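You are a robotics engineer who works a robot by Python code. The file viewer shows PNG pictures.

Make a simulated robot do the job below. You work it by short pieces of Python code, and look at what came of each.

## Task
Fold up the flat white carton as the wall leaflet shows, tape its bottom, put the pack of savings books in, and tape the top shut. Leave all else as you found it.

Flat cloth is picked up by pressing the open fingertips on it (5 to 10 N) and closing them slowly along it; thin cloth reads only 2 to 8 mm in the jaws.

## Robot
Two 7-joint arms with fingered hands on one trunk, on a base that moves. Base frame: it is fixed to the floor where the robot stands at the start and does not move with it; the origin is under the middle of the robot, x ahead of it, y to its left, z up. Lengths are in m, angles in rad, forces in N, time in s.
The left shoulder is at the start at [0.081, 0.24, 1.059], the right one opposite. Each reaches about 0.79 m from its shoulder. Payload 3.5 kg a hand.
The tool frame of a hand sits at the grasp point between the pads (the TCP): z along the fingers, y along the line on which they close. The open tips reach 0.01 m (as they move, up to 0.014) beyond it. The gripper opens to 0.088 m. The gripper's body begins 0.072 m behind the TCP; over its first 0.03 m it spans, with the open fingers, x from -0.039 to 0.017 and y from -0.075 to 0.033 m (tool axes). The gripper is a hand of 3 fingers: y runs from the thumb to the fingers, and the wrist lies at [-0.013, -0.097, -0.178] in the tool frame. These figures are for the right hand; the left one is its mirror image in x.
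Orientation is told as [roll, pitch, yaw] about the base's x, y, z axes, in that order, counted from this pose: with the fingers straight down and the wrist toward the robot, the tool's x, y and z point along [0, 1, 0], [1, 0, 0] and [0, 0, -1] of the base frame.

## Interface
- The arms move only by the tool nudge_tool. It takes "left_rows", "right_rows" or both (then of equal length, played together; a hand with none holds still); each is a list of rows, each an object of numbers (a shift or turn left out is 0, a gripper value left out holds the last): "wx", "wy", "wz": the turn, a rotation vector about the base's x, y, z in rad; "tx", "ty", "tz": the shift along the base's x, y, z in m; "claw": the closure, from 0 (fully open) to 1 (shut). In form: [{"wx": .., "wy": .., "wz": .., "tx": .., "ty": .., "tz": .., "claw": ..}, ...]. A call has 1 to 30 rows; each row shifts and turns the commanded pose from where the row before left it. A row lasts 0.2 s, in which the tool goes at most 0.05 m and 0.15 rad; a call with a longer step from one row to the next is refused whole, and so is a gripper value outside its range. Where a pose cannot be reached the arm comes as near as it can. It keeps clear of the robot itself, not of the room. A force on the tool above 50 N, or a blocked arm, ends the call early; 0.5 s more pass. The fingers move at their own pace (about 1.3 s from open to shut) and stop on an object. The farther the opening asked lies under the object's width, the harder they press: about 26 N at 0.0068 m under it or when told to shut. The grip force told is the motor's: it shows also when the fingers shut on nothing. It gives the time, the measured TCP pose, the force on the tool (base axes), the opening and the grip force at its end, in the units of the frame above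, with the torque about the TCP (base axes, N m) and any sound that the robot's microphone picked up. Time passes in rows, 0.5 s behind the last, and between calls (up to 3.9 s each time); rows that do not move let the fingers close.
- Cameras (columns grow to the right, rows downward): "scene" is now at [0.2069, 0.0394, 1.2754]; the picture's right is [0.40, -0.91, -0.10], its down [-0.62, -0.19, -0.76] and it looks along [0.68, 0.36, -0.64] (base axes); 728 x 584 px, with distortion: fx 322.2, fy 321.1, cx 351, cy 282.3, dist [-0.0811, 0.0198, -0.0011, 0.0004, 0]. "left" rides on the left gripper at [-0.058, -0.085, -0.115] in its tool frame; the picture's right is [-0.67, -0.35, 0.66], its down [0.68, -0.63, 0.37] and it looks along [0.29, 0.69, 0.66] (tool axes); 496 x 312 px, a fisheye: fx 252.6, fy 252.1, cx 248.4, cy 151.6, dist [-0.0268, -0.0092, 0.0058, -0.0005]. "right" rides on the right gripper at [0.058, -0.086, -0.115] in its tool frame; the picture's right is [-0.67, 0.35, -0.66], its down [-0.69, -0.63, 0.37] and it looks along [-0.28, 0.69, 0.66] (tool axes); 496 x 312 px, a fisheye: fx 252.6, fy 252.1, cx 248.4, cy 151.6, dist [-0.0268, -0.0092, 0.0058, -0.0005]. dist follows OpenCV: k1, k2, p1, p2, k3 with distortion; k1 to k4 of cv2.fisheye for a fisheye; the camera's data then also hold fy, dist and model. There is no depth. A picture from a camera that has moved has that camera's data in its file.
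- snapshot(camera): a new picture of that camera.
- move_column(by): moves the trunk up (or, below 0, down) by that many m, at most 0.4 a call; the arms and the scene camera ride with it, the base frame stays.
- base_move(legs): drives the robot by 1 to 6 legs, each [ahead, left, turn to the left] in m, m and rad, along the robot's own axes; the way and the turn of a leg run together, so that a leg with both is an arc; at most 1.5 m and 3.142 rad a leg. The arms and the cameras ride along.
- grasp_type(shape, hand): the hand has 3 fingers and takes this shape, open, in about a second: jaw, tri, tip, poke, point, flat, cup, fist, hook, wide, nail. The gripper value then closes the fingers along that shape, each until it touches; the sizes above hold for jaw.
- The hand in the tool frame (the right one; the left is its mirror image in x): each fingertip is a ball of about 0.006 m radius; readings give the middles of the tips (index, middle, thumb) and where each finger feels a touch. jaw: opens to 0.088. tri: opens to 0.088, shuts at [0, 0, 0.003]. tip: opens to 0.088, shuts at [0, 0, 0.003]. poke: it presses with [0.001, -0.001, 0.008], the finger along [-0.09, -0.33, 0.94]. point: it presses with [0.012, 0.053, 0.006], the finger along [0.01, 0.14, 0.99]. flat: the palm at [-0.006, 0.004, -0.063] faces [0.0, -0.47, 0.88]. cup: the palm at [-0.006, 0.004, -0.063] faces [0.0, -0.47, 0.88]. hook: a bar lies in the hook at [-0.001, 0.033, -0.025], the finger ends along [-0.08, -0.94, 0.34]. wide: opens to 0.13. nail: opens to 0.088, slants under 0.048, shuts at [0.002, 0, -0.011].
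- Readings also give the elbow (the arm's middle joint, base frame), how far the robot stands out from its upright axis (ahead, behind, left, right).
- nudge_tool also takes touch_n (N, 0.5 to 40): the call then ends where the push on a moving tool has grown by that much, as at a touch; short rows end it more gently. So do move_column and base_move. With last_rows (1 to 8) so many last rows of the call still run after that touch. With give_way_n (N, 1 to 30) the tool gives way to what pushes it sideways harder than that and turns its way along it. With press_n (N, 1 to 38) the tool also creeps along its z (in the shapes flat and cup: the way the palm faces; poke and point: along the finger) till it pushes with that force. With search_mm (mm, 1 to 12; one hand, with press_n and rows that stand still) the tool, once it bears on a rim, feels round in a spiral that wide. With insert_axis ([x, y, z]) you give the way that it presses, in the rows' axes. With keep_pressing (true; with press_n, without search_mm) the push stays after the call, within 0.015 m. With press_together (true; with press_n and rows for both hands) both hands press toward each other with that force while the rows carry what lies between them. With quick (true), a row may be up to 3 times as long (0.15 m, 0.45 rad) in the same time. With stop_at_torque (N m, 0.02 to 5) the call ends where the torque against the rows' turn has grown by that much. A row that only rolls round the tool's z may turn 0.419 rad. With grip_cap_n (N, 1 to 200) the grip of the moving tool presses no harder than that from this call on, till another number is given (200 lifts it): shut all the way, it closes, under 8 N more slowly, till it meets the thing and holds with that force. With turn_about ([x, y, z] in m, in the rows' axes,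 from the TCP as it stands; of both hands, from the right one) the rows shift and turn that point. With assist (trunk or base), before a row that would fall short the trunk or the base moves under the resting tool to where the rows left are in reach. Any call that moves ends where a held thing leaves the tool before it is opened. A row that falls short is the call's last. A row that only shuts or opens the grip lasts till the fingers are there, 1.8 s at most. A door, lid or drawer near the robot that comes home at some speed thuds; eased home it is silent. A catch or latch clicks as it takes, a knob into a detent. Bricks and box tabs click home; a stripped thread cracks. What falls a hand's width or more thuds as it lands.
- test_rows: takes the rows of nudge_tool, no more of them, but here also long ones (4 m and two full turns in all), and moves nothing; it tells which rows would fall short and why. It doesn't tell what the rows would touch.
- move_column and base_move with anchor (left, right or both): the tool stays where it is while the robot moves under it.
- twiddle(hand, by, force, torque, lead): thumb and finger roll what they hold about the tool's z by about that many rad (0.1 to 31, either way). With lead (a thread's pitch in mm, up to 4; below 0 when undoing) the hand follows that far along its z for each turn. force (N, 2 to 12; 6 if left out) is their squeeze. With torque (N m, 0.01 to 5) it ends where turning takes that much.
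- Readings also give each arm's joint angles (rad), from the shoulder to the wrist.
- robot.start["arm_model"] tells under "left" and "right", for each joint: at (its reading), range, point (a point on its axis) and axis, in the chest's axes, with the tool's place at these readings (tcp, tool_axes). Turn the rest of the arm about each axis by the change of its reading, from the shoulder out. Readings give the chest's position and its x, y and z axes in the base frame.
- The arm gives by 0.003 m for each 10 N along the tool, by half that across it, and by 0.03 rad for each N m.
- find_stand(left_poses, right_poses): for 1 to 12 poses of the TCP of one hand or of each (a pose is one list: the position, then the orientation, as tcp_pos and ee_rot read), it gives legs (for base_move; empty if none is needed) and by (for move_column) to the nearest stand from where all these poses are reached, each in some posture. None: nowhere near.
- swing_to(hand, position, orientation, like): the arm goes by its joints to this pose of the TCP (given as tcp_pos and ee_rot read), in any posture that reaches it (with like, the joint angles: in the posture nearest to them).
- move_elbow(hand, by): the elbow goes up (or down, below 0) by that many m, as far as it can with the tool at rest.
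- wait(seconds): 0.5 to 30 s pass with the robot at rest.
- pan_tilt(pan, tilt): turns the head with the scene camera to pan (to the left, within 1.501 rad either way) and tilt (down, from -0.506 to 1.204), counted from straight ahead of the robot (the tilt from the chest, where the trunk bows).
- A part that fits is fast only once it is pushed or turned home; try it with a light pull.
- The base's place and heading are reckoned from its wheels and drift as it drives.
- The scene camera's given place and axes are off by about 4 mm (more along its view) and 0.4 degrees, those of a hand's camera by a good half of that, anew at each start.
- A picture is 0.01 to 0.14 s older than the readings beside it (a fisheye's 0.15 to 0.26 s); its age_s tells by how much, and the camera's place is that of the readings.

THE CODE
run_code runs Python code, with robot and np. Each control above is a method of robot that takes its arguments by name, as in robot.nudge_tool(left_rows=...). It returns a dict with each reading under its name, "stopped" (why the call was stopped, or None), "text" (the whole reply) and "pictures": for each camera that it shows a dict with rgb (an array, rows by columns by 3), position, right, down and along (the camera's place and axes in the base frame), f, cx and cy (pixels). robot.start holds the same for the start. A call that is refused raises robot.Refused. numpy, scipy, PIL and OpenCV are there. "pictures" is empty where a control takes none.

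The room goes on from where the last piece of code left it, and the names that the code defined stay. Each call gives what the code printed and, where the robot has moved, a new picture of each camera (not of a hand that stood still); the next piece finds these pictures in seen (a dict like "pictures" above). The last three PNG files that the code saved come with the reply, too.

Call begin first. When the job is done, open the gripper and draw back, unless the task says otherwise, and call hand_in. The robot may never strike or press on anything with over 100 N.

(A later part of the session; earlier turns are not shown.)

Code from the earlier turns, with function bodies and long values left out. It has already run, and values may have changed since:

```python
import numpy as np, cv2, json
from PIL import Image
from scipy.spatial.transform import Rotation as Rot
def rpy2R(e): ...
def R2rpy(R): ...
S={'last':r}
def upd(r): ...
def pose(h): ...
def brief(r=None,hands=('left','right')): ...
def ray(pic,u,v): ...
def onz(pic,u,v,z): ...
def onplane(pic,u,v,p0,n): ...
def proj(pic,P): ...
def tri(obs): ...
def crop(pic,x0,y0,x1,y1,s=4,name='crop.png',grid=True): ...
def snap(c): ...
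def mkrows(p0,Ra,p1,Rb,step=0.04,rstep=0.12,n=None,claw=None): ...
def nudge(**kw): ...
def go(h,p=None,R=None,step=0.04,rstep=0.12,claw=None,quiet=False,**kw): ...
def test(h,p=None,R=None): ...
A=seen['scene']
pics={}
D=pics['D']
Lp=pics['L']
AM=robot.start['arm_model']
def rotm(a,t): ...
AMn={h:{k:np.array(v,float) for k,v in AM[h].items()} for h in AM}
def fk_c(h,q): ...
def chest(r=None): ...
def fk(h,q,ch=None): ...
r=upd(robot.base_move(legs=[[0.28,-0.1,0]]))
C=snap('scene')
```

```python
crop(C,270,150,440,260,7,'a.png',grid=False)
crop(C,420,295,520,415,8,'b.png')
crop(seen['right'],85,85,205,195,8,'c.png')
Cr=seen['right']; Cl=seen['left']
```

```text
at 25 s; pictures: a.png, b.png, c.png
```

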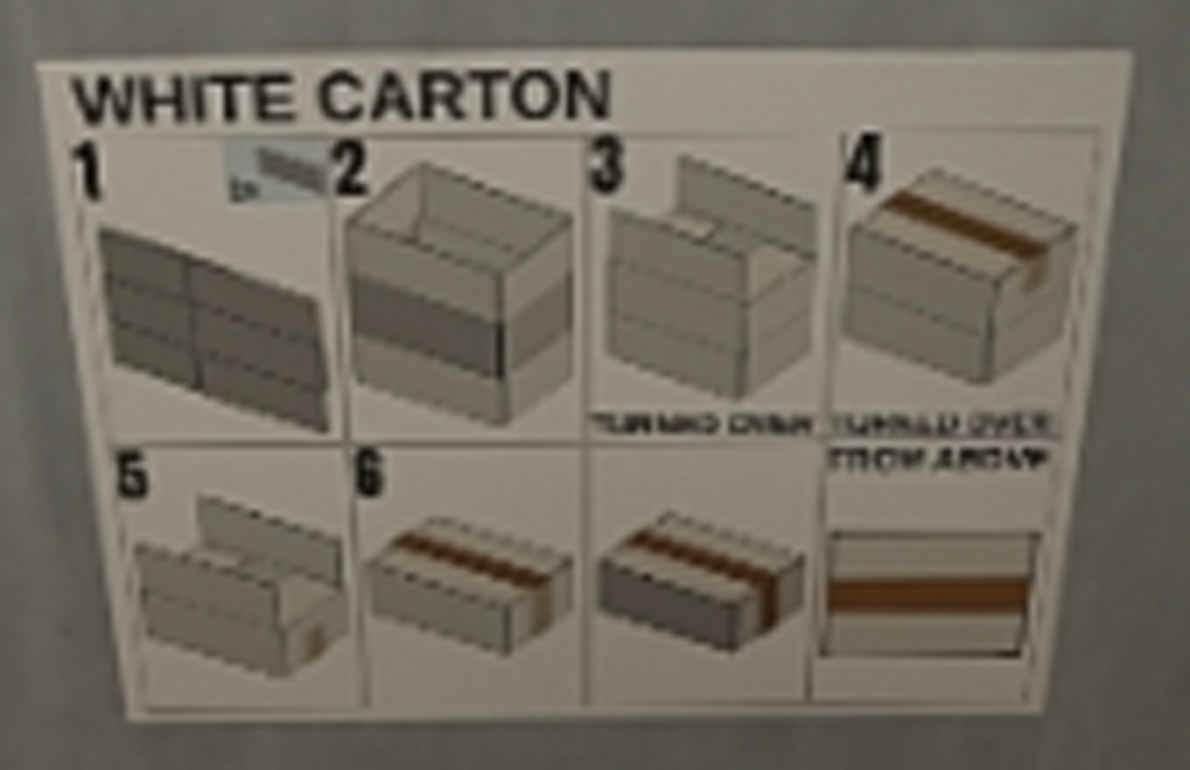

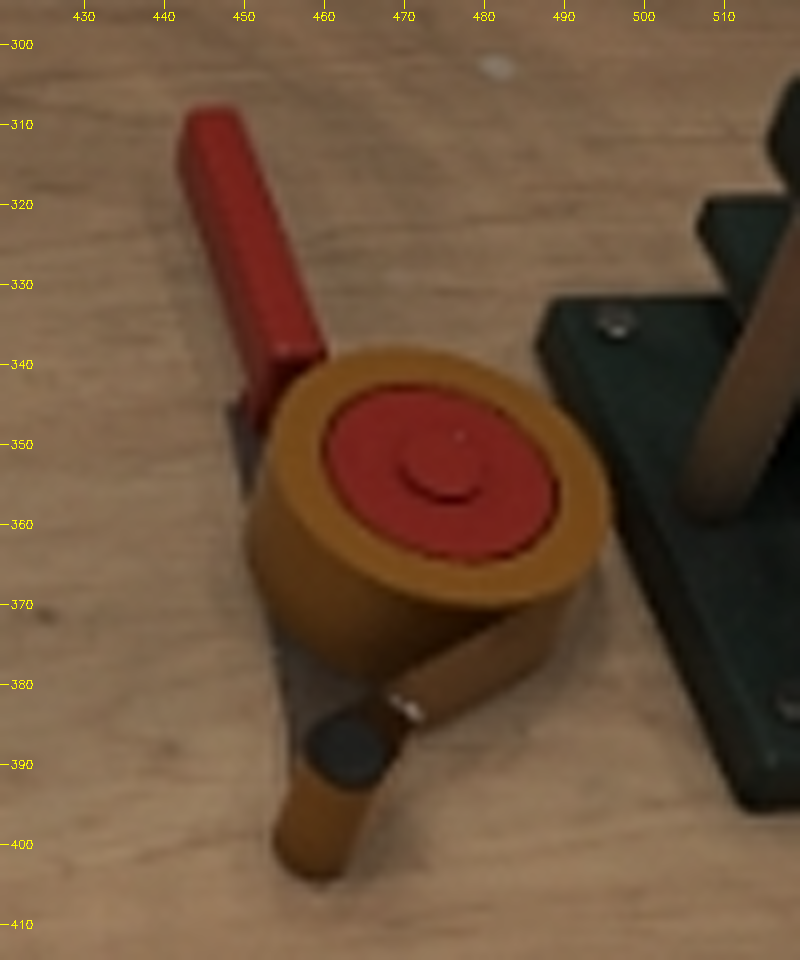

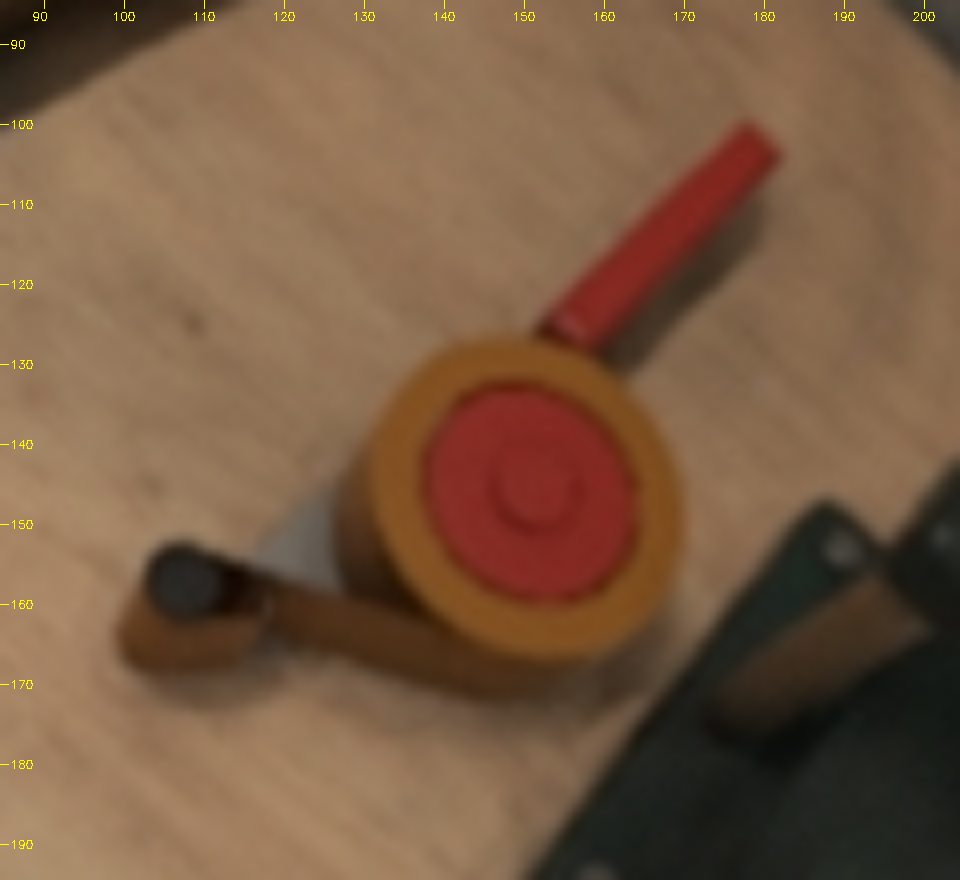

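```python
for k,o in dict(roller=[(C,463,388),(Cr,108,157)],hub=[(C,474.5,352),(Cr,151.5,145)],hend=[(C,446,308.5),(Cr,180,102)],blade=[(C,470,383),(Cr,118,160.5)]).items():
    print(k,tri(o))
def ik(h,p,R,q0,ch=None,it=120,margin=0.04):
    c,Cc=ch or chest(); pt=Cc.T@(np.array(p)-c); Rt=Cc.T@R
    lo=AMn[h]['range'][:,0]+margin; hi=AMn[h]['range'][:,1]-margin
    q=np.clip(np.array(q0,float),lo,hi)
    for i in range(it):
        pp,RR,P,Ax=fk_c(h,q)
        e=np.r_[pt-pp,0.3*Rot.from_matrix(Rt@RR.T).as_rotvec()]
        if np.linalg.norm(e)<3e-4: break
        J=np.r_[np.cross(Ax,pp-P).T,0.3*Ax.T]
        act=np.ones(7,bool)
        for _ in range(3):
            Ja=J*act
            dq=Ja.T@np.linalg.solve(Ja@Ja.T+1e-3*np.eye(6),e)
            bad=((q<=lo+1e-6)&(dq<0))|((q>=hi-1e-6)&(dq>0))
            if not bad.any(): break
            act&=~bad
        m=np.abs(dq).max()
        if m>0.3: dq*=0.3/m
        q=np.clip(q+dq,lo,hi)
    return q,np.linalg.norm(e)
rng=np.random.default_rng(0)
def iks(h,p,R,n=30,ch=None,show=False):
    out=[]; rg=AMn[h]['range']
    for i in range(n):
        q,e=ik(h,p,R,rng.uniform(rg[:,0],rg[:,1]),ch,it=60)
        if e<1e-3:
            mg=np.minimum(q-rg[:,0],rg[:,1]-q).min(); out.append((mg,q))
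    out.sort(key=lambda x:-x[0])
    if show:
        for mg,q in out[:8]: print(round(mg,2),np.round(q,2).tolist(),'elbow',np.round(fk(h,q,ch)[2][3],2))
    return out
CAM={'right':np.array([0.058,-0.086,-0.115]),'left':np.array([-0.058,-0.085,-0.115])}
Rt=rpy2R([0,0.45,0.115]); pt=np.array([0.86,-0.62,1.14])-Rt@CAM['right']; print(pt)
print(S['last']['right_joint angles'])
iks('right',pt,Rt,show=True)
test('right',pt,Rt)
```

```text
roller (array([ 0.82963487, -0.61164458,  0.94859824]), [0.0014, 0.0014])
hub (array([ 0.93581837, -0.65524514,  0.95519758]), [0.001, 0.001])
hend (array([ 1.11390457, -0.60702509,  0.93920825]), [0.0008, 0.0008])
blade (array([ 0.84572649, -0.63142299,  0.94606284]), [0.0003, 0.0003])
[ 0.89389162 -0.67447084  0.99904155]
[0.869, 2.021, -0.48, 2.131, -1.749, 1.356, -2.909]
0.73 [0.86, 0.36, 0.06, 0.77, 0.85, -1.76, 0.48] elbow [ 0.6  -0.69  1.2 ]
0.73 [0.86, 0.41, -0.07, 0.77, 0.96, -1.73, 0.51] elbow [ 0.6  -0.7   1.21]
0.69 [0.88, 0.29, 0.26, 0.77, 0.67, -1.78, 0.41] elbow [ 0.6  -0.68  1.2 ]
0.58 [0.92, 0.18, 0.56, 0.77, 0.38, -1.78, 0.28] elbow [ 0.6  -0.65  1.2 ]
0.54 [0.94, 0.14, 0.67, 0.77, 2.32, 1.77, 2.28] elbow [ 0.6  -0.64  1.21]
0.44 [1.4, 0.72, -2.06, 0.78, 2.42, -0.94, 0.41] elbow [ 0.64 -0.73  1.34]
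0.43 [1.08, 0.03, 1.16, 0.78, 1.95, 1.65, 2.16] elbow [ 0.61 -0.61  1.23]
0.15 [0.93, 0.6, -0.58, 0.77, -2.71, 1.57, 2.82] elbow [ 0.6  -0.74  1.24]
right hand would fall short: row 9 (row 9: joint 7 at its end (1 is at the shoulder); short by 0.029 m and 0.035 rad; another posture of the arm reaches the last pose; with assist the robot looks for a place from which the rows are in reach)
right fingertips at the last pose, as now bent (base frame): [[0.935, -0.664, 0.977], [0.937, -0.678, 0.975], [0.847, -0.68, 1.021]]
at 25 s; pictures: scene
```

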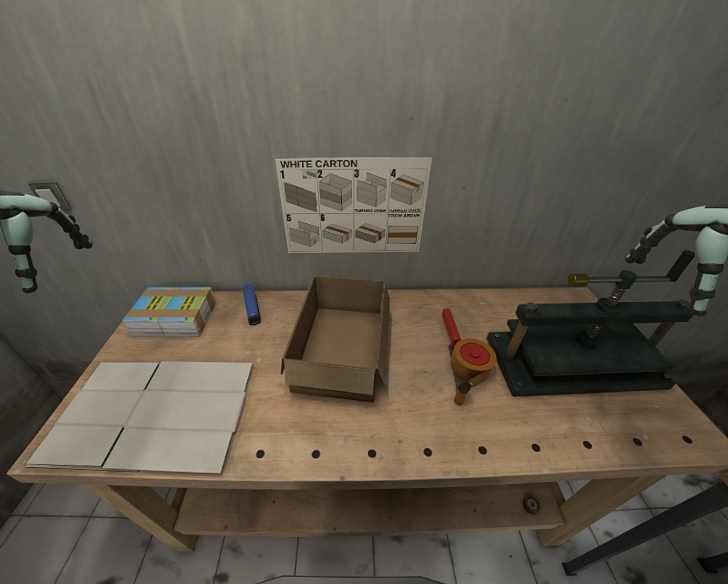

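```python
for u,v in [(8,473),(726,473),(260,454),(687,440),(127,291),(590,288)]:
    print((u,v),onz(C,u,v,0.885))
Rr=rpy2R([0,0,0.115])
iks('right',[0.72,-0.64,1.25],Rr,show=True)
print(S['last']['left_joint angles'])
iks('left',[0.68,-0.1,1.25],Rr,show=True)
```

```text
(8, 473) [0.53835932 0.33773401 0.885     ]
(726, 473) [ 0.7092584  -1.15889914  0.885     ]
(260, 454) [ 0.65618637 -0.17846273  0.885     ]
(687, 440) [ 0.77551829 -1.1281983   0.885     ]
(127, 291) [1.13712371 0.48525172 0.885     ]
(590, 288) [ 1.34294567 -1.16628621  0.885     ]
0.31 [-0.84, 2.26, 0.91, 2.2, -2.07, 1.02, -2.21] elbow [ 0.45 -0.88  1.52]
0.21 [0.61, 0.97, -0.1, 2.3, 1.88, -2.41, 1.73] elbow [ 0.53 -0.86  1.25]
0.2 [0.6, 0.84, -0.03, 2.3, 1.99, -2.66, 1.84] elbow [ 0.53 -0.84  1.22]
0.19 [0.92, 1.49, -0.64, 2.32, -2.43, 1.64, -2.55] elbow [ 0.49 -0.91  1.39]
0.19 [0.93, 1.5, -0.66, 2.32, 1.69, -1.63, 1.58] elbow [ 0.49 -0.91  1.39]
0.19 [2.34, 1.55, -2.34, 2.33, 1.48, -1.0, 1.57] elbow [ 0.47 -0.88  1.53]
0.18 [2.14, 1.6, -2.1, 2.33, 1.51, -1.1, 1.56] elbow [ 0.47 -0.89  1.51]
0.18 [2.03, 1.62, -1.96, 2.34, 1.53, -1.15, 1.56] elbow [ 0.47 -0.89  1.5 ]
[-0.023, 2.128, 0.265, 1.918, 2.189, -1.168, 0.834]
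0.29 [0.64, 0.85, -0.07, 2.22, 1.87, -2.54, 1.72] elbow [0.44 0.05 1.22]
0.26 [0.63, 0.81, -0.05, 2.22, 1.89, -2.61, 1.74] elbow [0.44 0.04 1.22]
0.22 [-0.78, 2.34, 0.81, 2.12, 1.64, -0.91, 1.43] elbow [0.36 0.05 1.53]
0.17 [-0.67, 2.39, 0.67, 2.13, -1.94, 0.83, -2.15] elbow [0.36 0.04 1.55]
0.12 [0.63, 0.74, -0.01, 2.22, 2.74, 2.73, 2.59] elbow [0.45 0.03 1.21]
0.06 [2.44, 1.42, -2.5, 2.24, 1.46, -0.84, 1.55] elbow [0.37 0.05 1.56]
0.06 [2.45, 1.42, -2.51, 2.24, -2.12, 0.84, -2.04] elbow [0.37 0.05 1.56]
0.04 [2.45, 1.42, -2.52, 2.24, -2.12, 0.83, -2.03] elbow [0.37 0.05 1.56]
at 25 s; pictures: none, as the robot has not moved
```

```python
def swing(h,p,R,like=None,quiet=False):
    kw=dict(hand=h,position=[float(x) for x in p],orientation=[float(x) for x in R2rpy(R)])
    if like is not None: kw['like']=[float(x) for x in like]
    r=upd(robot.swing_to(**kw))
    if not quiet: brief(r,(h,)); print('  q',r[h+'_joint angles'])
    return r
p1=np.array([0.80,-0.62,1.27]); 
q,e=ik('right',p1,Rt,[0.8,0.6,0,1.5,1.2,-2,0.9]); print(q,e)
swing('right',p1,Rt,q)
```

```text
[ 1.08676702  0.85175882 -0.4237013   1.5618946   2.32542046 -2.7340449
  1.81741841] 3.845586663238359e-05
t 31.0 stopped: None
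  right p [0.7994, -0.6196, 1.269] rpy [0.004, 0.451, 0.115] F [-0.3, -0.7, 0.3] M [0.02, -0.01, -0.02] w 0.0876 g 0.1 jaw
  q [1.121, 0.939, -0.522, 1.59, 2.272, -2.541, 1.698]
at 31 s; pictures: scene, right
```

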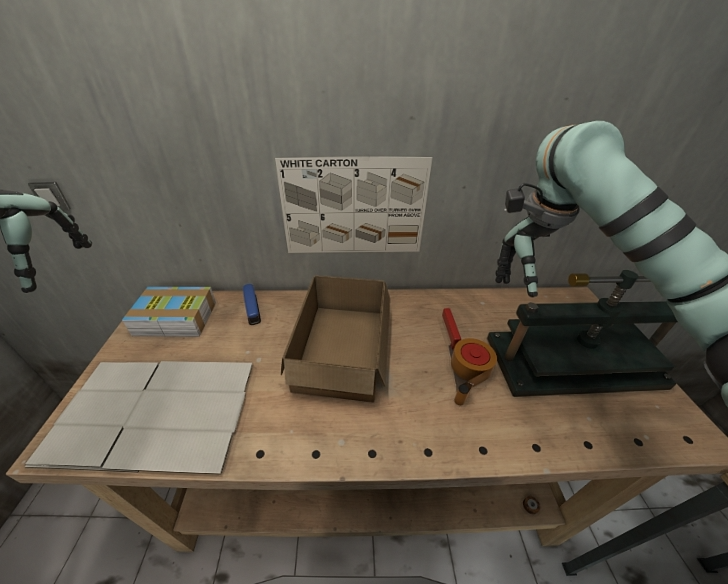

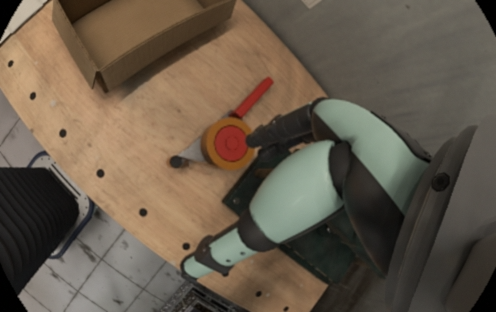

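```python
G1=seen['right']
go('right',[0.89,-0.665,1.02],Rt)
G2=snap('right'); crop(G2,60,40,320,260,4,'a.png')
```

```text
t 32.8 stopped: None
  right p [0.8883, -0.6654, 1.0185] rpy [0.001, 0.454, 0.116] F [-0.4, 0.0, 0.3] M [-0.03, 0.01, 0.03] w 0.0877 g 0.0 jaw
  >> right joints allow a turn about the tool's z of: [1.047, -0.524]
at 33 s; pictures: scene, right, a.png
```

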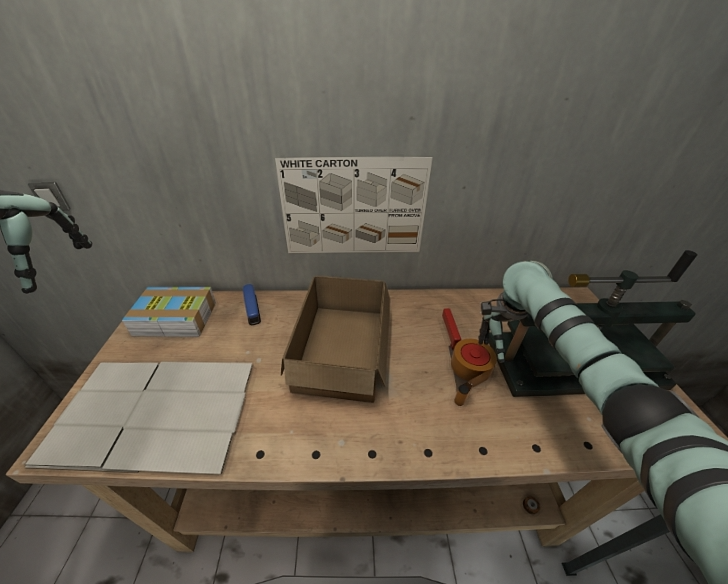

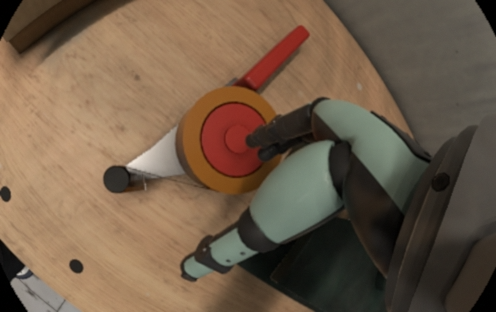

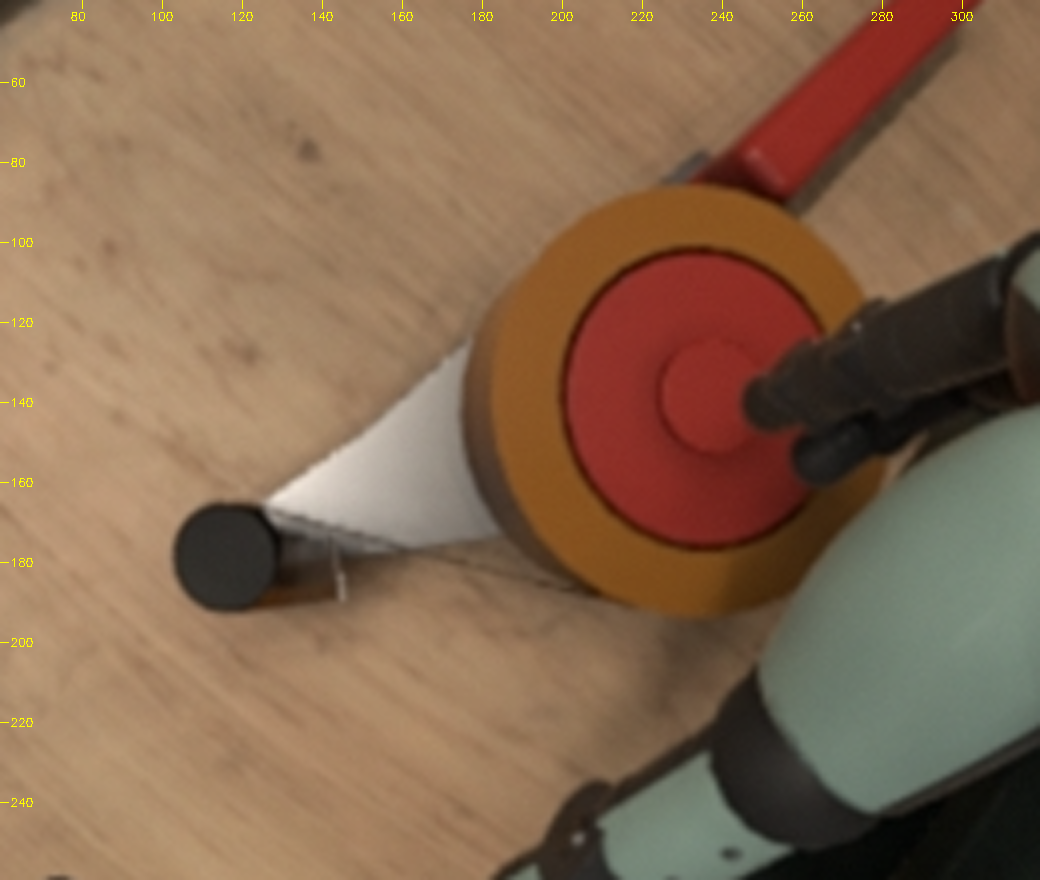

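```python
def ortho(pic,z,xr,yr,ppm=3000,name='o.png',yaw=0,grid=0.02):
    # image: up=+x, left=+y (in frame rotated by yaw)
    xs=np.arange(xr[1],xr[0],-1/ppm); ys=np.arange(yr[1],yr[0],-1/ppm)
    X,Y=np.meshgrid(xs,ys,indexing='ij'); c,s=np.cos(yaw),np.sin(yaw)
    P=np.stack([c*X-s*Y,s*X+c*Y,np.full_like(X,z)],-1).reshape(-1,3)
    uv=proj2(pic,P).reshape(X.shape+(2,)).astype(np.float32)
    im=cv2.remap(np.ascontiguousarray(pic['rgb']),uv[...,0],uv[...,1],cv2.INTER_CUBIC)
    if grid:
        for x in np.arange(np.ceil(xr[0]/grid)*grid,xr[1],grid):
            r_=int((xr[1]-x)*ppm); cv2.line(im,(0,r_),(10,r_),(255,255,0),1); cv2.putText(im,'%.2f'%x,(12,r_+4),0,0.4,(255,255,0),1)
            for y in np.arange(np.ceil(yr[0]/grid)*grid,yr[1],grid):
                cv2.circle(im,(int((yr[1]-y)*ppm),r_),1,(0,255,255),-1)
        for y in np.arange(np.ceil(yr[0]/grid)*grid,yr[1],grid):
            c_=int((yr[1]-y)*ppm); cv2.line(im,(c_,0),(c_,10),(255,255,0),1); cv2.putText(im,'%.2f'%y,(c_-18,24),0,0.4,(255,255,0),1)
    if name: Image.fromarray(im).save(name)
    return im
def proj2(pic,P):
    P=np.atleast_2d(np.array(P,float))-np.array(pic['position'])
    Cc=np.stack([P@np.array(pic['right']),P@np.array(pic['down']),P@np.array(pic['along'])],1)
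    d=np.array(pic['dist'],float)
    if pic['model']=='radial':
        z=np.maximum(Cc[:,2],1e-3); x=Cc[:,0]/z; y=Cc[:,1]/z; r2=np.minimum(x*x+y*y,6); k=1+d[0]*r2+d[1]*r2*r2
        xd=x*k+2*d[2]*x*y+d[3]*(r2+2*x*x); yd=y*k+d[2]*(r2+2*y*y)+2*d[3]*x*y
        return np.stack([pic['f']*xd+pic['cx'],pic['fy']*yd+pic['cy']],1)
    return proj(pic,P+np.array(pic['position']))
go('right',[0.82,-0.665,0.975],rpy2R([0,0.25,0.115]))
G3=snap('right'); crop(G3,60,60,300,240,4,'a.png')
ortho(G2,0.942,(0.78,1.14),(-0.74,-0.54),3000,'o.png')
```

```text
t 33.9 stopped: None
  right p [0.822, -0.6649, 0.9769] rpy [-0.009, 0.243, 0.116] F [0.1, 0.1, 0.6] M [0.01, -0.03, -0.01] w 0.0877 g 0.2 jaw
  >> right joints allow a turn about the tool's z of: [1.92, -1.396]
at 34 s; pictures: scene, right, a.png, o.png
```

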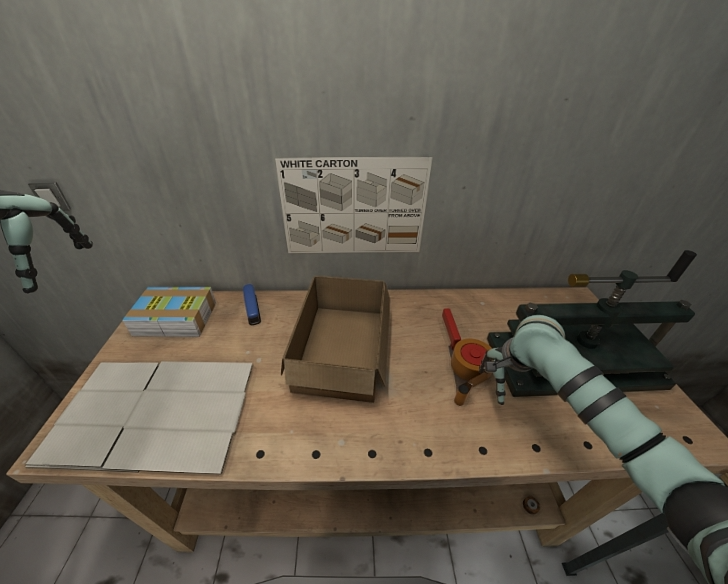

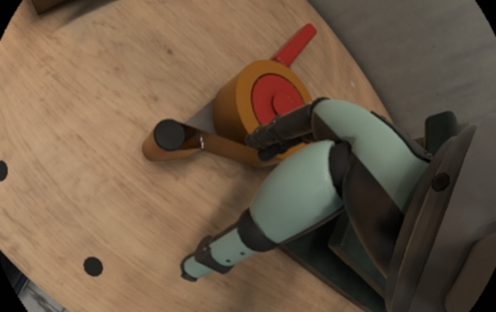

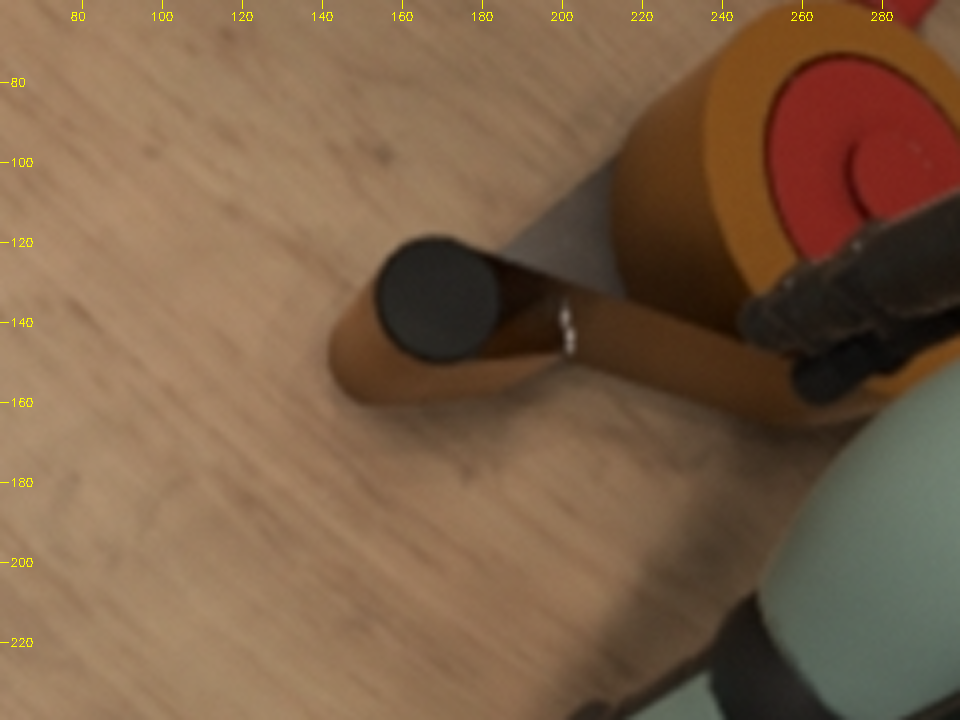

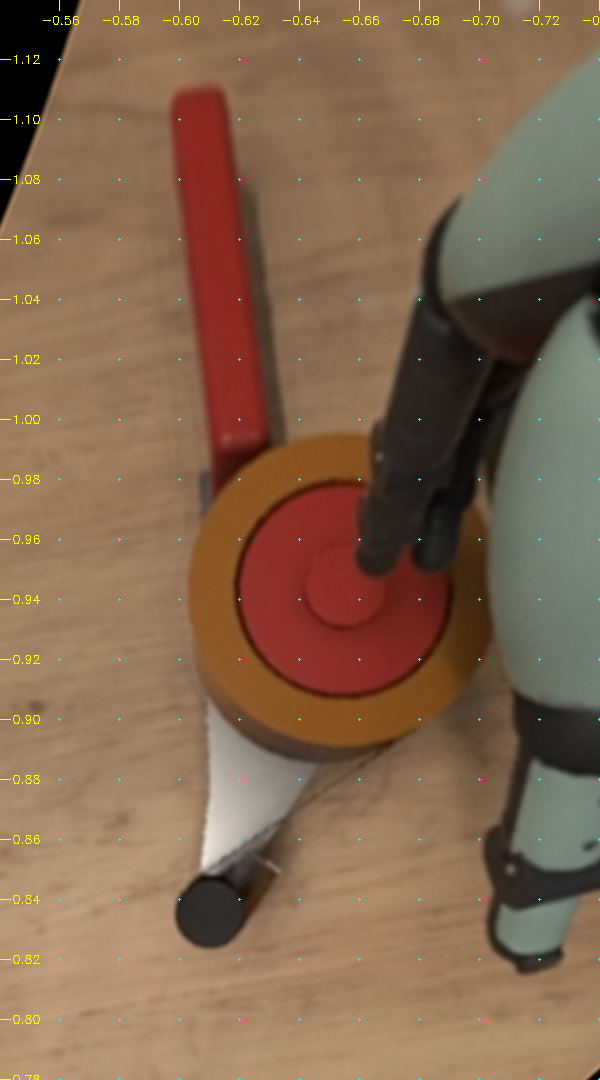

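```python
print(tri([(G2,116,178),(G3,169,134),(G1,176,162)]))
print(tri([(G2,238,138),(G3,284,104),(G1,231,143)]))
print(tri([(G2,305,30),(G3,312,27),(G1,270,80)]))
print(tri([(G2,145,189),(G3,202,147)]))
go('right',[0.80,-0.64,1.12],rpy2R([0,0.0,0.115]))
Rl=rpy2R([0,-0.75,0.3]); 
test('right',[0.98,-0.42,1.13],Rl)
```

```text
(array([ 0.83437314, -0.60956722,  0.93272588]), [0.0012, 0.0013, 0.0022])
(array([ 0.9430611 , -0.65404455,  0.94165462]), [0.002, 0.0005, 0.0019])
(array([ 1.12377356, -0.60516973,  0.92492204]), [0.0027, 0.002, 0.0014])
(array([ 0.84928017, -0.63315008,  0.93286079]), [0.0006, 0.0006])
t 35.3 stopped: None
  right p [0.7993, -0.6412, 1.1194] rpy [-0.002, 0.002, 0.114] F [-0.1, -0.6, -0.1] M [-0.01, 0.03, -0.01] w 0.0877 g 0.0 jaw
  >> right joints allow a turn about the tool's z of: [0.873, -2.443]
every row is in reach
right fingertips at the last pose, as now bent (base frame): [[1.015, -0.403, 1.163], [1.02, -0.416, 1.163], [0.946, -0.43, 1.097]]
at 35 s; pictures: scene, right
```

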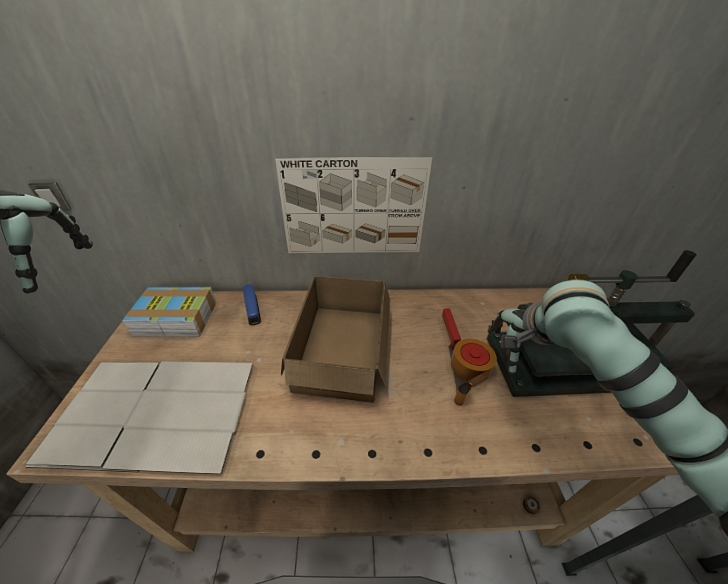

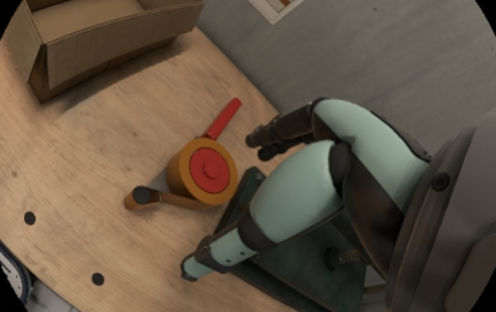

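```python
G4=seen['right']
go('right',[0.85,-0.52,1.2],rpy2R([0,-0.5,0.0]))
Rl=rpy2R([0,-1.0,0.0]); 
test('right',[0.98,-0.46,1.2],Rl)
go('right',[0.98,-0.46,1.2],Rl)
```

```text
t 37.3 stopped: None
  right p [0.849, -0.5198, 1.2008] rpy [0.007, -0.499, 0.0] F [0.2, 1.0, 1.1] M [0.01, 0.0, -0.01] w 0.0877 g 0.2 jaw
  >> right joints allow a turn about the tool's z of: [1.396, -5.411]
every row is in reach
right fingertips at the last pose, as now bent (base frame): [[1.01, -0.454, 1.24], [1.011, -0.468, 1.241], [0.955, -0.459, 1.158]]
t 38.9 stopped: None
  right p [0.9814, -0.4598, 1.2019] rpy [-0.005, -1.0, -0.002] F [0.2, 0.3, -0.1] M [0.0, -0.03, 0.0] w 0.0877 g 0.0 jaw
  >> right joints allow a turn about the tool's z of: [1.745, -5.76]
at 39 s; pictures: scene, right
```

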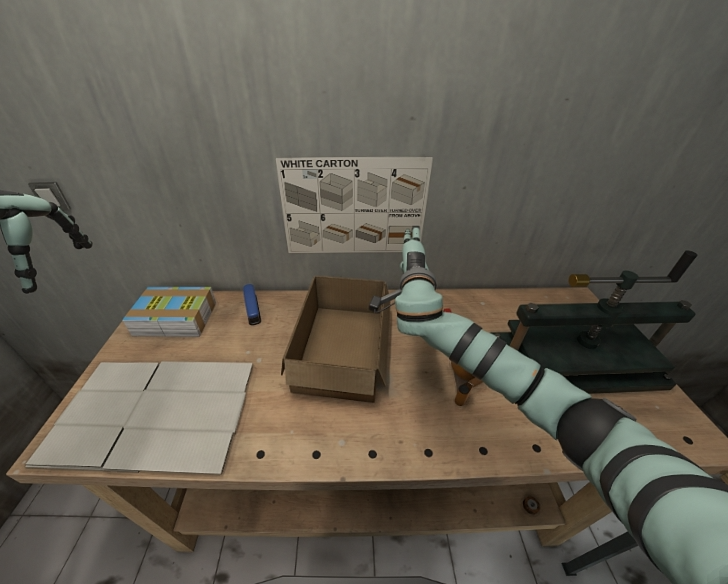

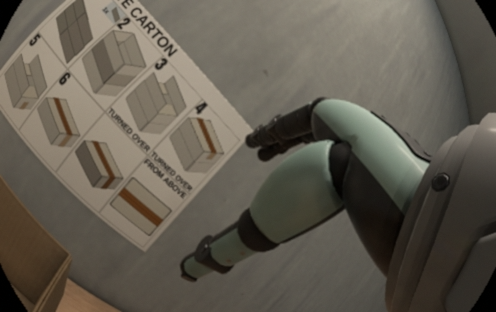

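```python
LF=seen['right']
TH=0.12
U=np.array([np.cos(TH),np.sin(TH),0]);V=np.array([-np.sin(TH),np.cos(TH),0]);Z=np.array([0,0,1.])
RB=np.stack([U,V,Z],1)
X,e=tri([(LF,143,251),(C,419,252)]); print(X@RB,e)
def rect(pic,P0,e1,e2,w,h,ppm,name):
    a=np.arange(0,w,1/ppm); b=np.arange(0,h,1/ppm); Bq,Aq=np.meshgrid(b,a,indexing='ij')
    P=np.array(P0)+Aq[...,None]*np.array(e1)+Bq[...,None]*np.array(e2)
    uv=proj2(pic,P.reshape(-1,3)).reshape(Aq.shape+(2,)).astype(np.float32)
    im=cv2.remap(np.ascontiguousarray(pic['rgb']),uv[...,0],uv[...,1],cv2.INTER_CUBIC)
    if name: Image.fromarray(im).save(name)
    return im
rect(LF,X+V*0.46+Z*0.32,-V,-Z,0.48,0.34,2500,'a.png');
go('right',[0.75,-0.6,1.22],rpy2R([0,-0.3,0.115]))
```

```text
[ 1.23242098 -0.67679179  1.01554251] [0.0037, 0.0037]
t 40.8 stopped: None
  right p [0.7489, -0.6012, 1.2179] rpy [0.007, -0.303, 0.115] F [-0.3, 0.8, -0.6] M [-0.02, -0.03, -0.02] w 0.0877 g 0.1 jaw
  >> right joints allow a turn about the tool's z of: [0.524, -5.411]
at 41 s; pictures: scene, right, a.png
```

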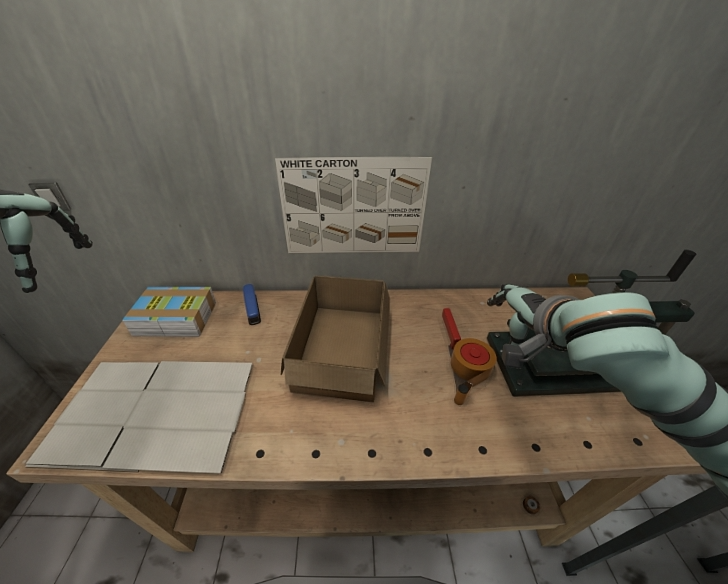

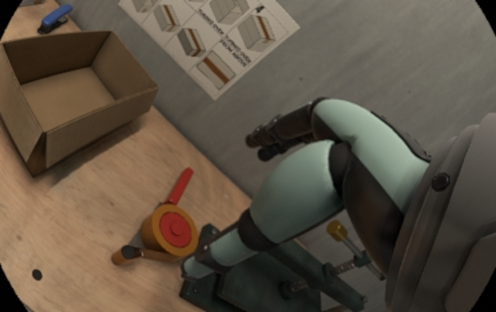

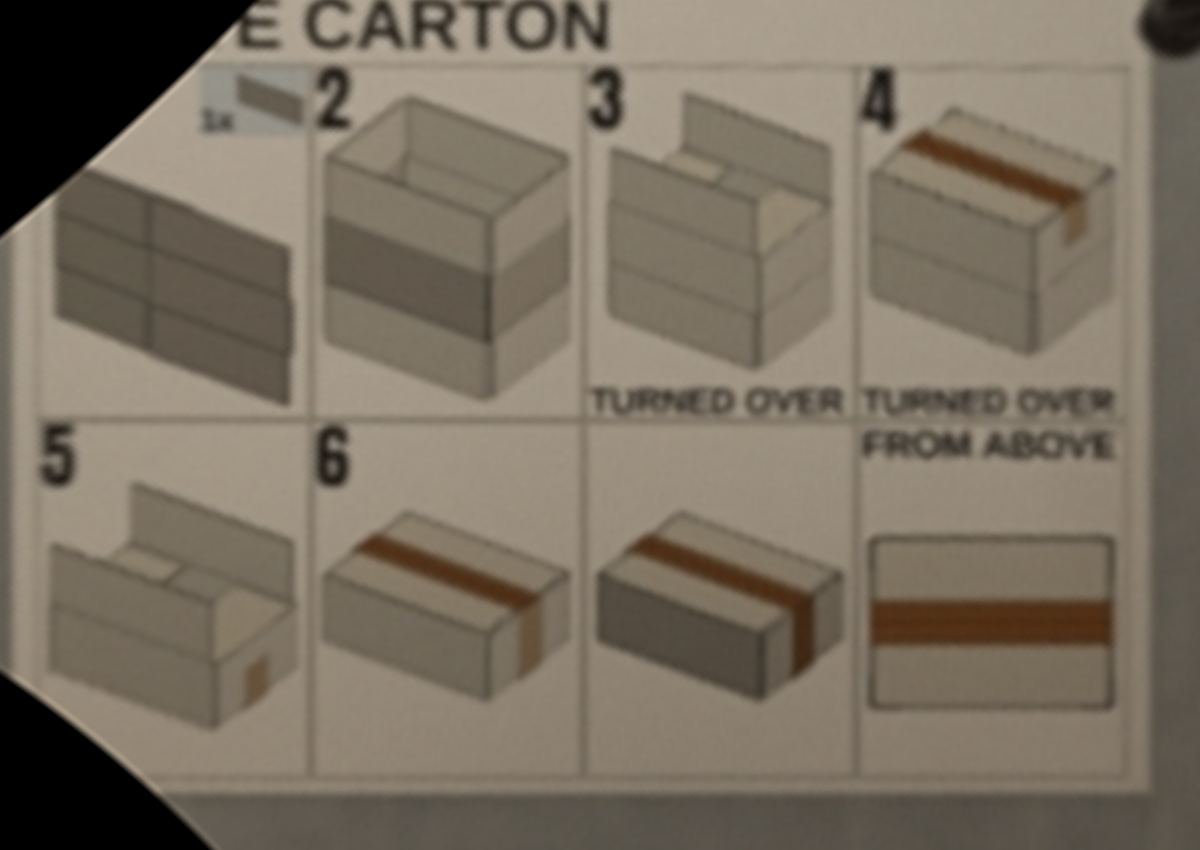

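```python
def Pb(u,v,z): return RB@np.array([u,v,z],float)
def toB(p): return np.array(p)@RB
def Rb(r=0,p=0,y=0): return RB@rpy2R([r,p,y])
def Rzy(z,y):
    z=np.array(z,float); z/=np.linalg.norm(z); y=np.array(y,float); y-=z*(y@z); y/=np.linalg.norm(y)
    return RB@np.stack([np.cross(y,z),y,z],1)
def where():
    r=S['last']; x,y,h=r['robot x, y, heading']; print('robot uv',np.round(toB([x,y,0])[:2],3),'hd',round(h-TH,3),'trunk',r['trunk travel left (down, up)'])
    for hh in ('left','right'):
        p,R=pose(hh); print(' ',hh,np.round(toB(p),4).tolist(),'rpy',np.round(R2rpy(RB.T@R),3).tolist(),'F',np.round(toB(r[hh+'_force']),1).tolist(),'w',r[hh+'_width'],'g',r[hh+'_grip_force'],'q',np.round(r[hh+'_joint angles'],2).tolist(),'elb',np.round(toB(r[hh+'_elbow']),2).tolist())
where()
Rn=Rb(0,-0.3,0); p=Pb(0.68,-0.2,1.22)
q,e=ik('left',p,Rn,[0.6,0.6,0,2,1.2,-1.8,0.9]); print(q,e)
swing('left',p,Rn,q); where()
```

```text
robot uv [ 0.249 -0.448] hd -0.006 trunk [-0.43, 0.024]
  left [0.6532, -0.0673, 1.3624] rpy [-0.002, -0.001, -0.007] F [-0.1, -0.1, -1.2] w 0.0873 g 0.0 q [-0.02, 2.13, 0.26, 1.92, 2.19, -1.17, 0.83] elb [0.29, 0.04, 1.52]
  right [0.6715, -0.6865, 1.2179] rpy [0.007, -0.303, -0.005] F [-0.2, 0.8, -0.6] w 0.0877 g 0.1 q [0.49, 0.92, -0.27, 2.4, 1.17, -1.96, 1.52] elb [0.4, -0.91, 1.21]
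[ 0.41898912  0.63641136 -0.06545332  2.36433057  1.15401933 -2.13111419
  1.30234666] 4.77711031511664e-05
t 43.4 stopped: None
  left p [0.6989, -0.1172, 1.22] rpy [-0.002, -0.292, 0.119] F [0.1, 0.0, -0.3] M [0.01, 0.02, -0.02] w 0.0873 g 0.0 jaw
  q [0.527, 1.103, -0.34, 2.393, 1.182, -1.808, 1.571]
robot uv [ 0.249 -0.448] hd -0.008 trunk [-0.43, 0.024]
  left [0.6798, -0.2, 1.22] rpy [-0.002, -0.292, -0.001] F [0.1, -0.0, -0.3] w 0.0873 g 0.0 q [0.53, 1.1, -0.34, 2.39, 1.18, -1.81, 1.57] elb [0.4, 0.04, 1.26]
  right [0.6737, -0.6863, 1.2181] rpy [0.005, -0.3, -0.005] F [-0.4, -0.3, 1.0] w 0.0877 g 0.1 q [0.5, 0.93, -0.27, 2.4, 1.18, -1.96, 1.53] elb [0.4, -0.91, 1.21]
at 43 s; pictures: scene, left
```

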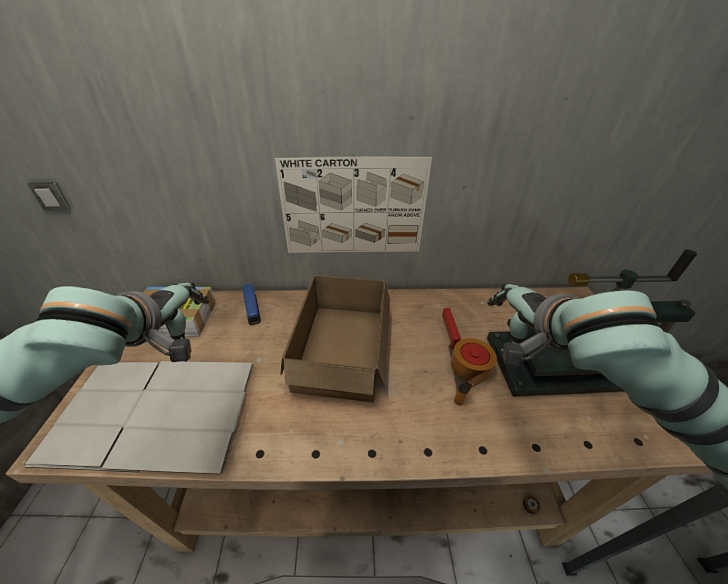

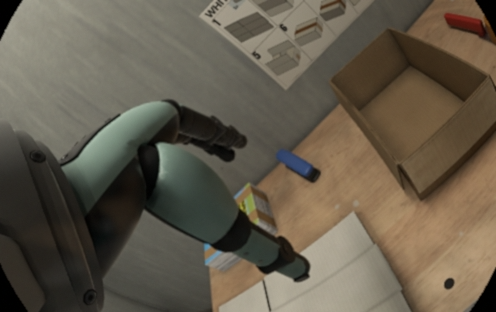

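```python
Rs=Rzy([0,1,0],[0.6,0,0.78]); ps=Pb(0.62,-0.45,1.30)
test('right',ps,Rs)
go('right',ps,Rs)
ims=[];TIPS={}
def shape(h,s):
    r=upd(robot.grasp_type(shape=s,hand=h)); return r
def claw(h,c,n=1,**kw):
    return nudge(**{h+'_rows':[{'claw':float(c)}]*n},**kw)
def view_tool(pic,h,name=None,ppm=2000,label=''):
    p,R=pose(h)
    im=rect(pic,p+R@np.array([0,0.11,0.04]),-R[:,2],-R[:,1],0.24,0.22,ppm,None).copy()
    for yy in np.arange(-0.1,0.11,0.02):
        for zz in np.arange(-0.2,0.041,0.02):
            cv2.circle(im,(int((0.04-zz)*ppm),int((0.11-yy)*ppm)),2 if abs(yy)+abs(zz)<1e-6 else 1,(255,255,0),-1)
    cv2.putText(im,label,(5,15),0,0.6,(255,255,0),1)
    return im
for s,c in [('jaw',0),('jaw',0.8),('tri',0.8),('poke',0),('point',0),('flat',0)]:
    shape('right',s)
    if c: claw('right',c)
    pic=snap('scene'); r=S['last']; print(s,c,r['right_fingertips'],r['right_width']); ims.append(view_tool(pic,'right',label=s+str(c)))
Image.fromarray(np.vstack([np.hstack(ims[:3]),np.hstack(ims[3:])])).save('a.png')
ims=[]
for s,c in [('cup',0),('cup',1),('hook',0),('hook',1),('wide',0),('nail',0.6)]:
    shape('right',s)
    if c: claw('right',c)
    pic=snap('scene'); r=S['last']; print(s,c,r['right_fingertips'],r['right_width']); ims.append(view_tool(pic,'right',label=s+str(c)))
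Image.fromarray(np.vstack([np.hstack(ims[:3]),np.hstack(ims[3:])])).save('b.png')
```

```text
every row is in reach
right fingertips at the last pose, as now bent (base frame): [[0.694, -0.366, 1.342], [0.705, -0.364, 1.334], [0.638, -0.374, 1.26]]
t 46.7 stopped: None
  right p [0.6715, -0.3706, 1.3011] rpy [1.578, -0.913, 0.112] F [-0.3, -0.4, -0.7] M [-0.02, -0.02, 0.01] w 0.0877 g 0.1 jaw
  >> right joints allow a turn about the tool's z of: [0.175, -1.745]
jaw 0 [[0.0047, 0.0481, 0.0022], [-0.0082, 0.0502, 0.0029], [0.0001, -0.0501, 0.0013]] 0.0877
jaw 0.8 [[0.006, 0.0143, 0.0034], [-0.0092, 0.0144, 0.0035], [0.0002, -0.0154, 0.0021]] 0.0173
tri 0.8 [[0.0081, 0.0116, 0.0031], [-0.0073, 0.0128, 0.0031], [0.0008, -0.0117, 0.0022]] 0.0161
poke 0 [[0.001, 0.0033, 0.0034], [-0.0081, -0.0031, -0.037], [0.0108, 0.0026, -0.0319]] 0.0
point 0 [[0.0109, 0.054, -0.0004], [-0.008, -0.006, -0.044], [0.0164, 0.0282, -0.0233]] 0.0
flat 0 [[0.0103, 0.0795, -0.0199], [-0.0084, 0.0818, -0.01], [0.0363, 0.0464, -0.0404]] 0.0805
cup 0 [[0.0167, 0.0807, -0.0213], [-0.0083, 0.092, -0.0203], [0.043, 0.037, -0.0295]] 0.0601
cup 1 [[0.0104, 0.0367, 0.0009], [-0.0083, 0.0373, 0.0066], [0.0454, 0.0345, -0.0286]] 0.0
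hook 0 [[0.0069, 0.0308, -0.012], [-0.009, 0.033, -0.008], [0.0416, 0.0419, -0.0355]] 0.0402
hook 1 [[0.0063, 0.002, -0.0493], [-0.008, 0.003, -0.0478], [0.0338, 0.0443, -0.0363]] 0.0
wide 0 [[0.0051, 0.0632, -0.0092], [-0.0089, 0.0668, -0.0088], [0.006, -0.0648, -0.0081]] 0.1076
nail 0.6 [[0.0009, 0.0237, -0.01], [-0.0077, -0.0033, -0.0395], [0.0007, -0.0234, -0.0109]] 0.0343
at 71 s; pictures: scene, right, a.png, b.png
```

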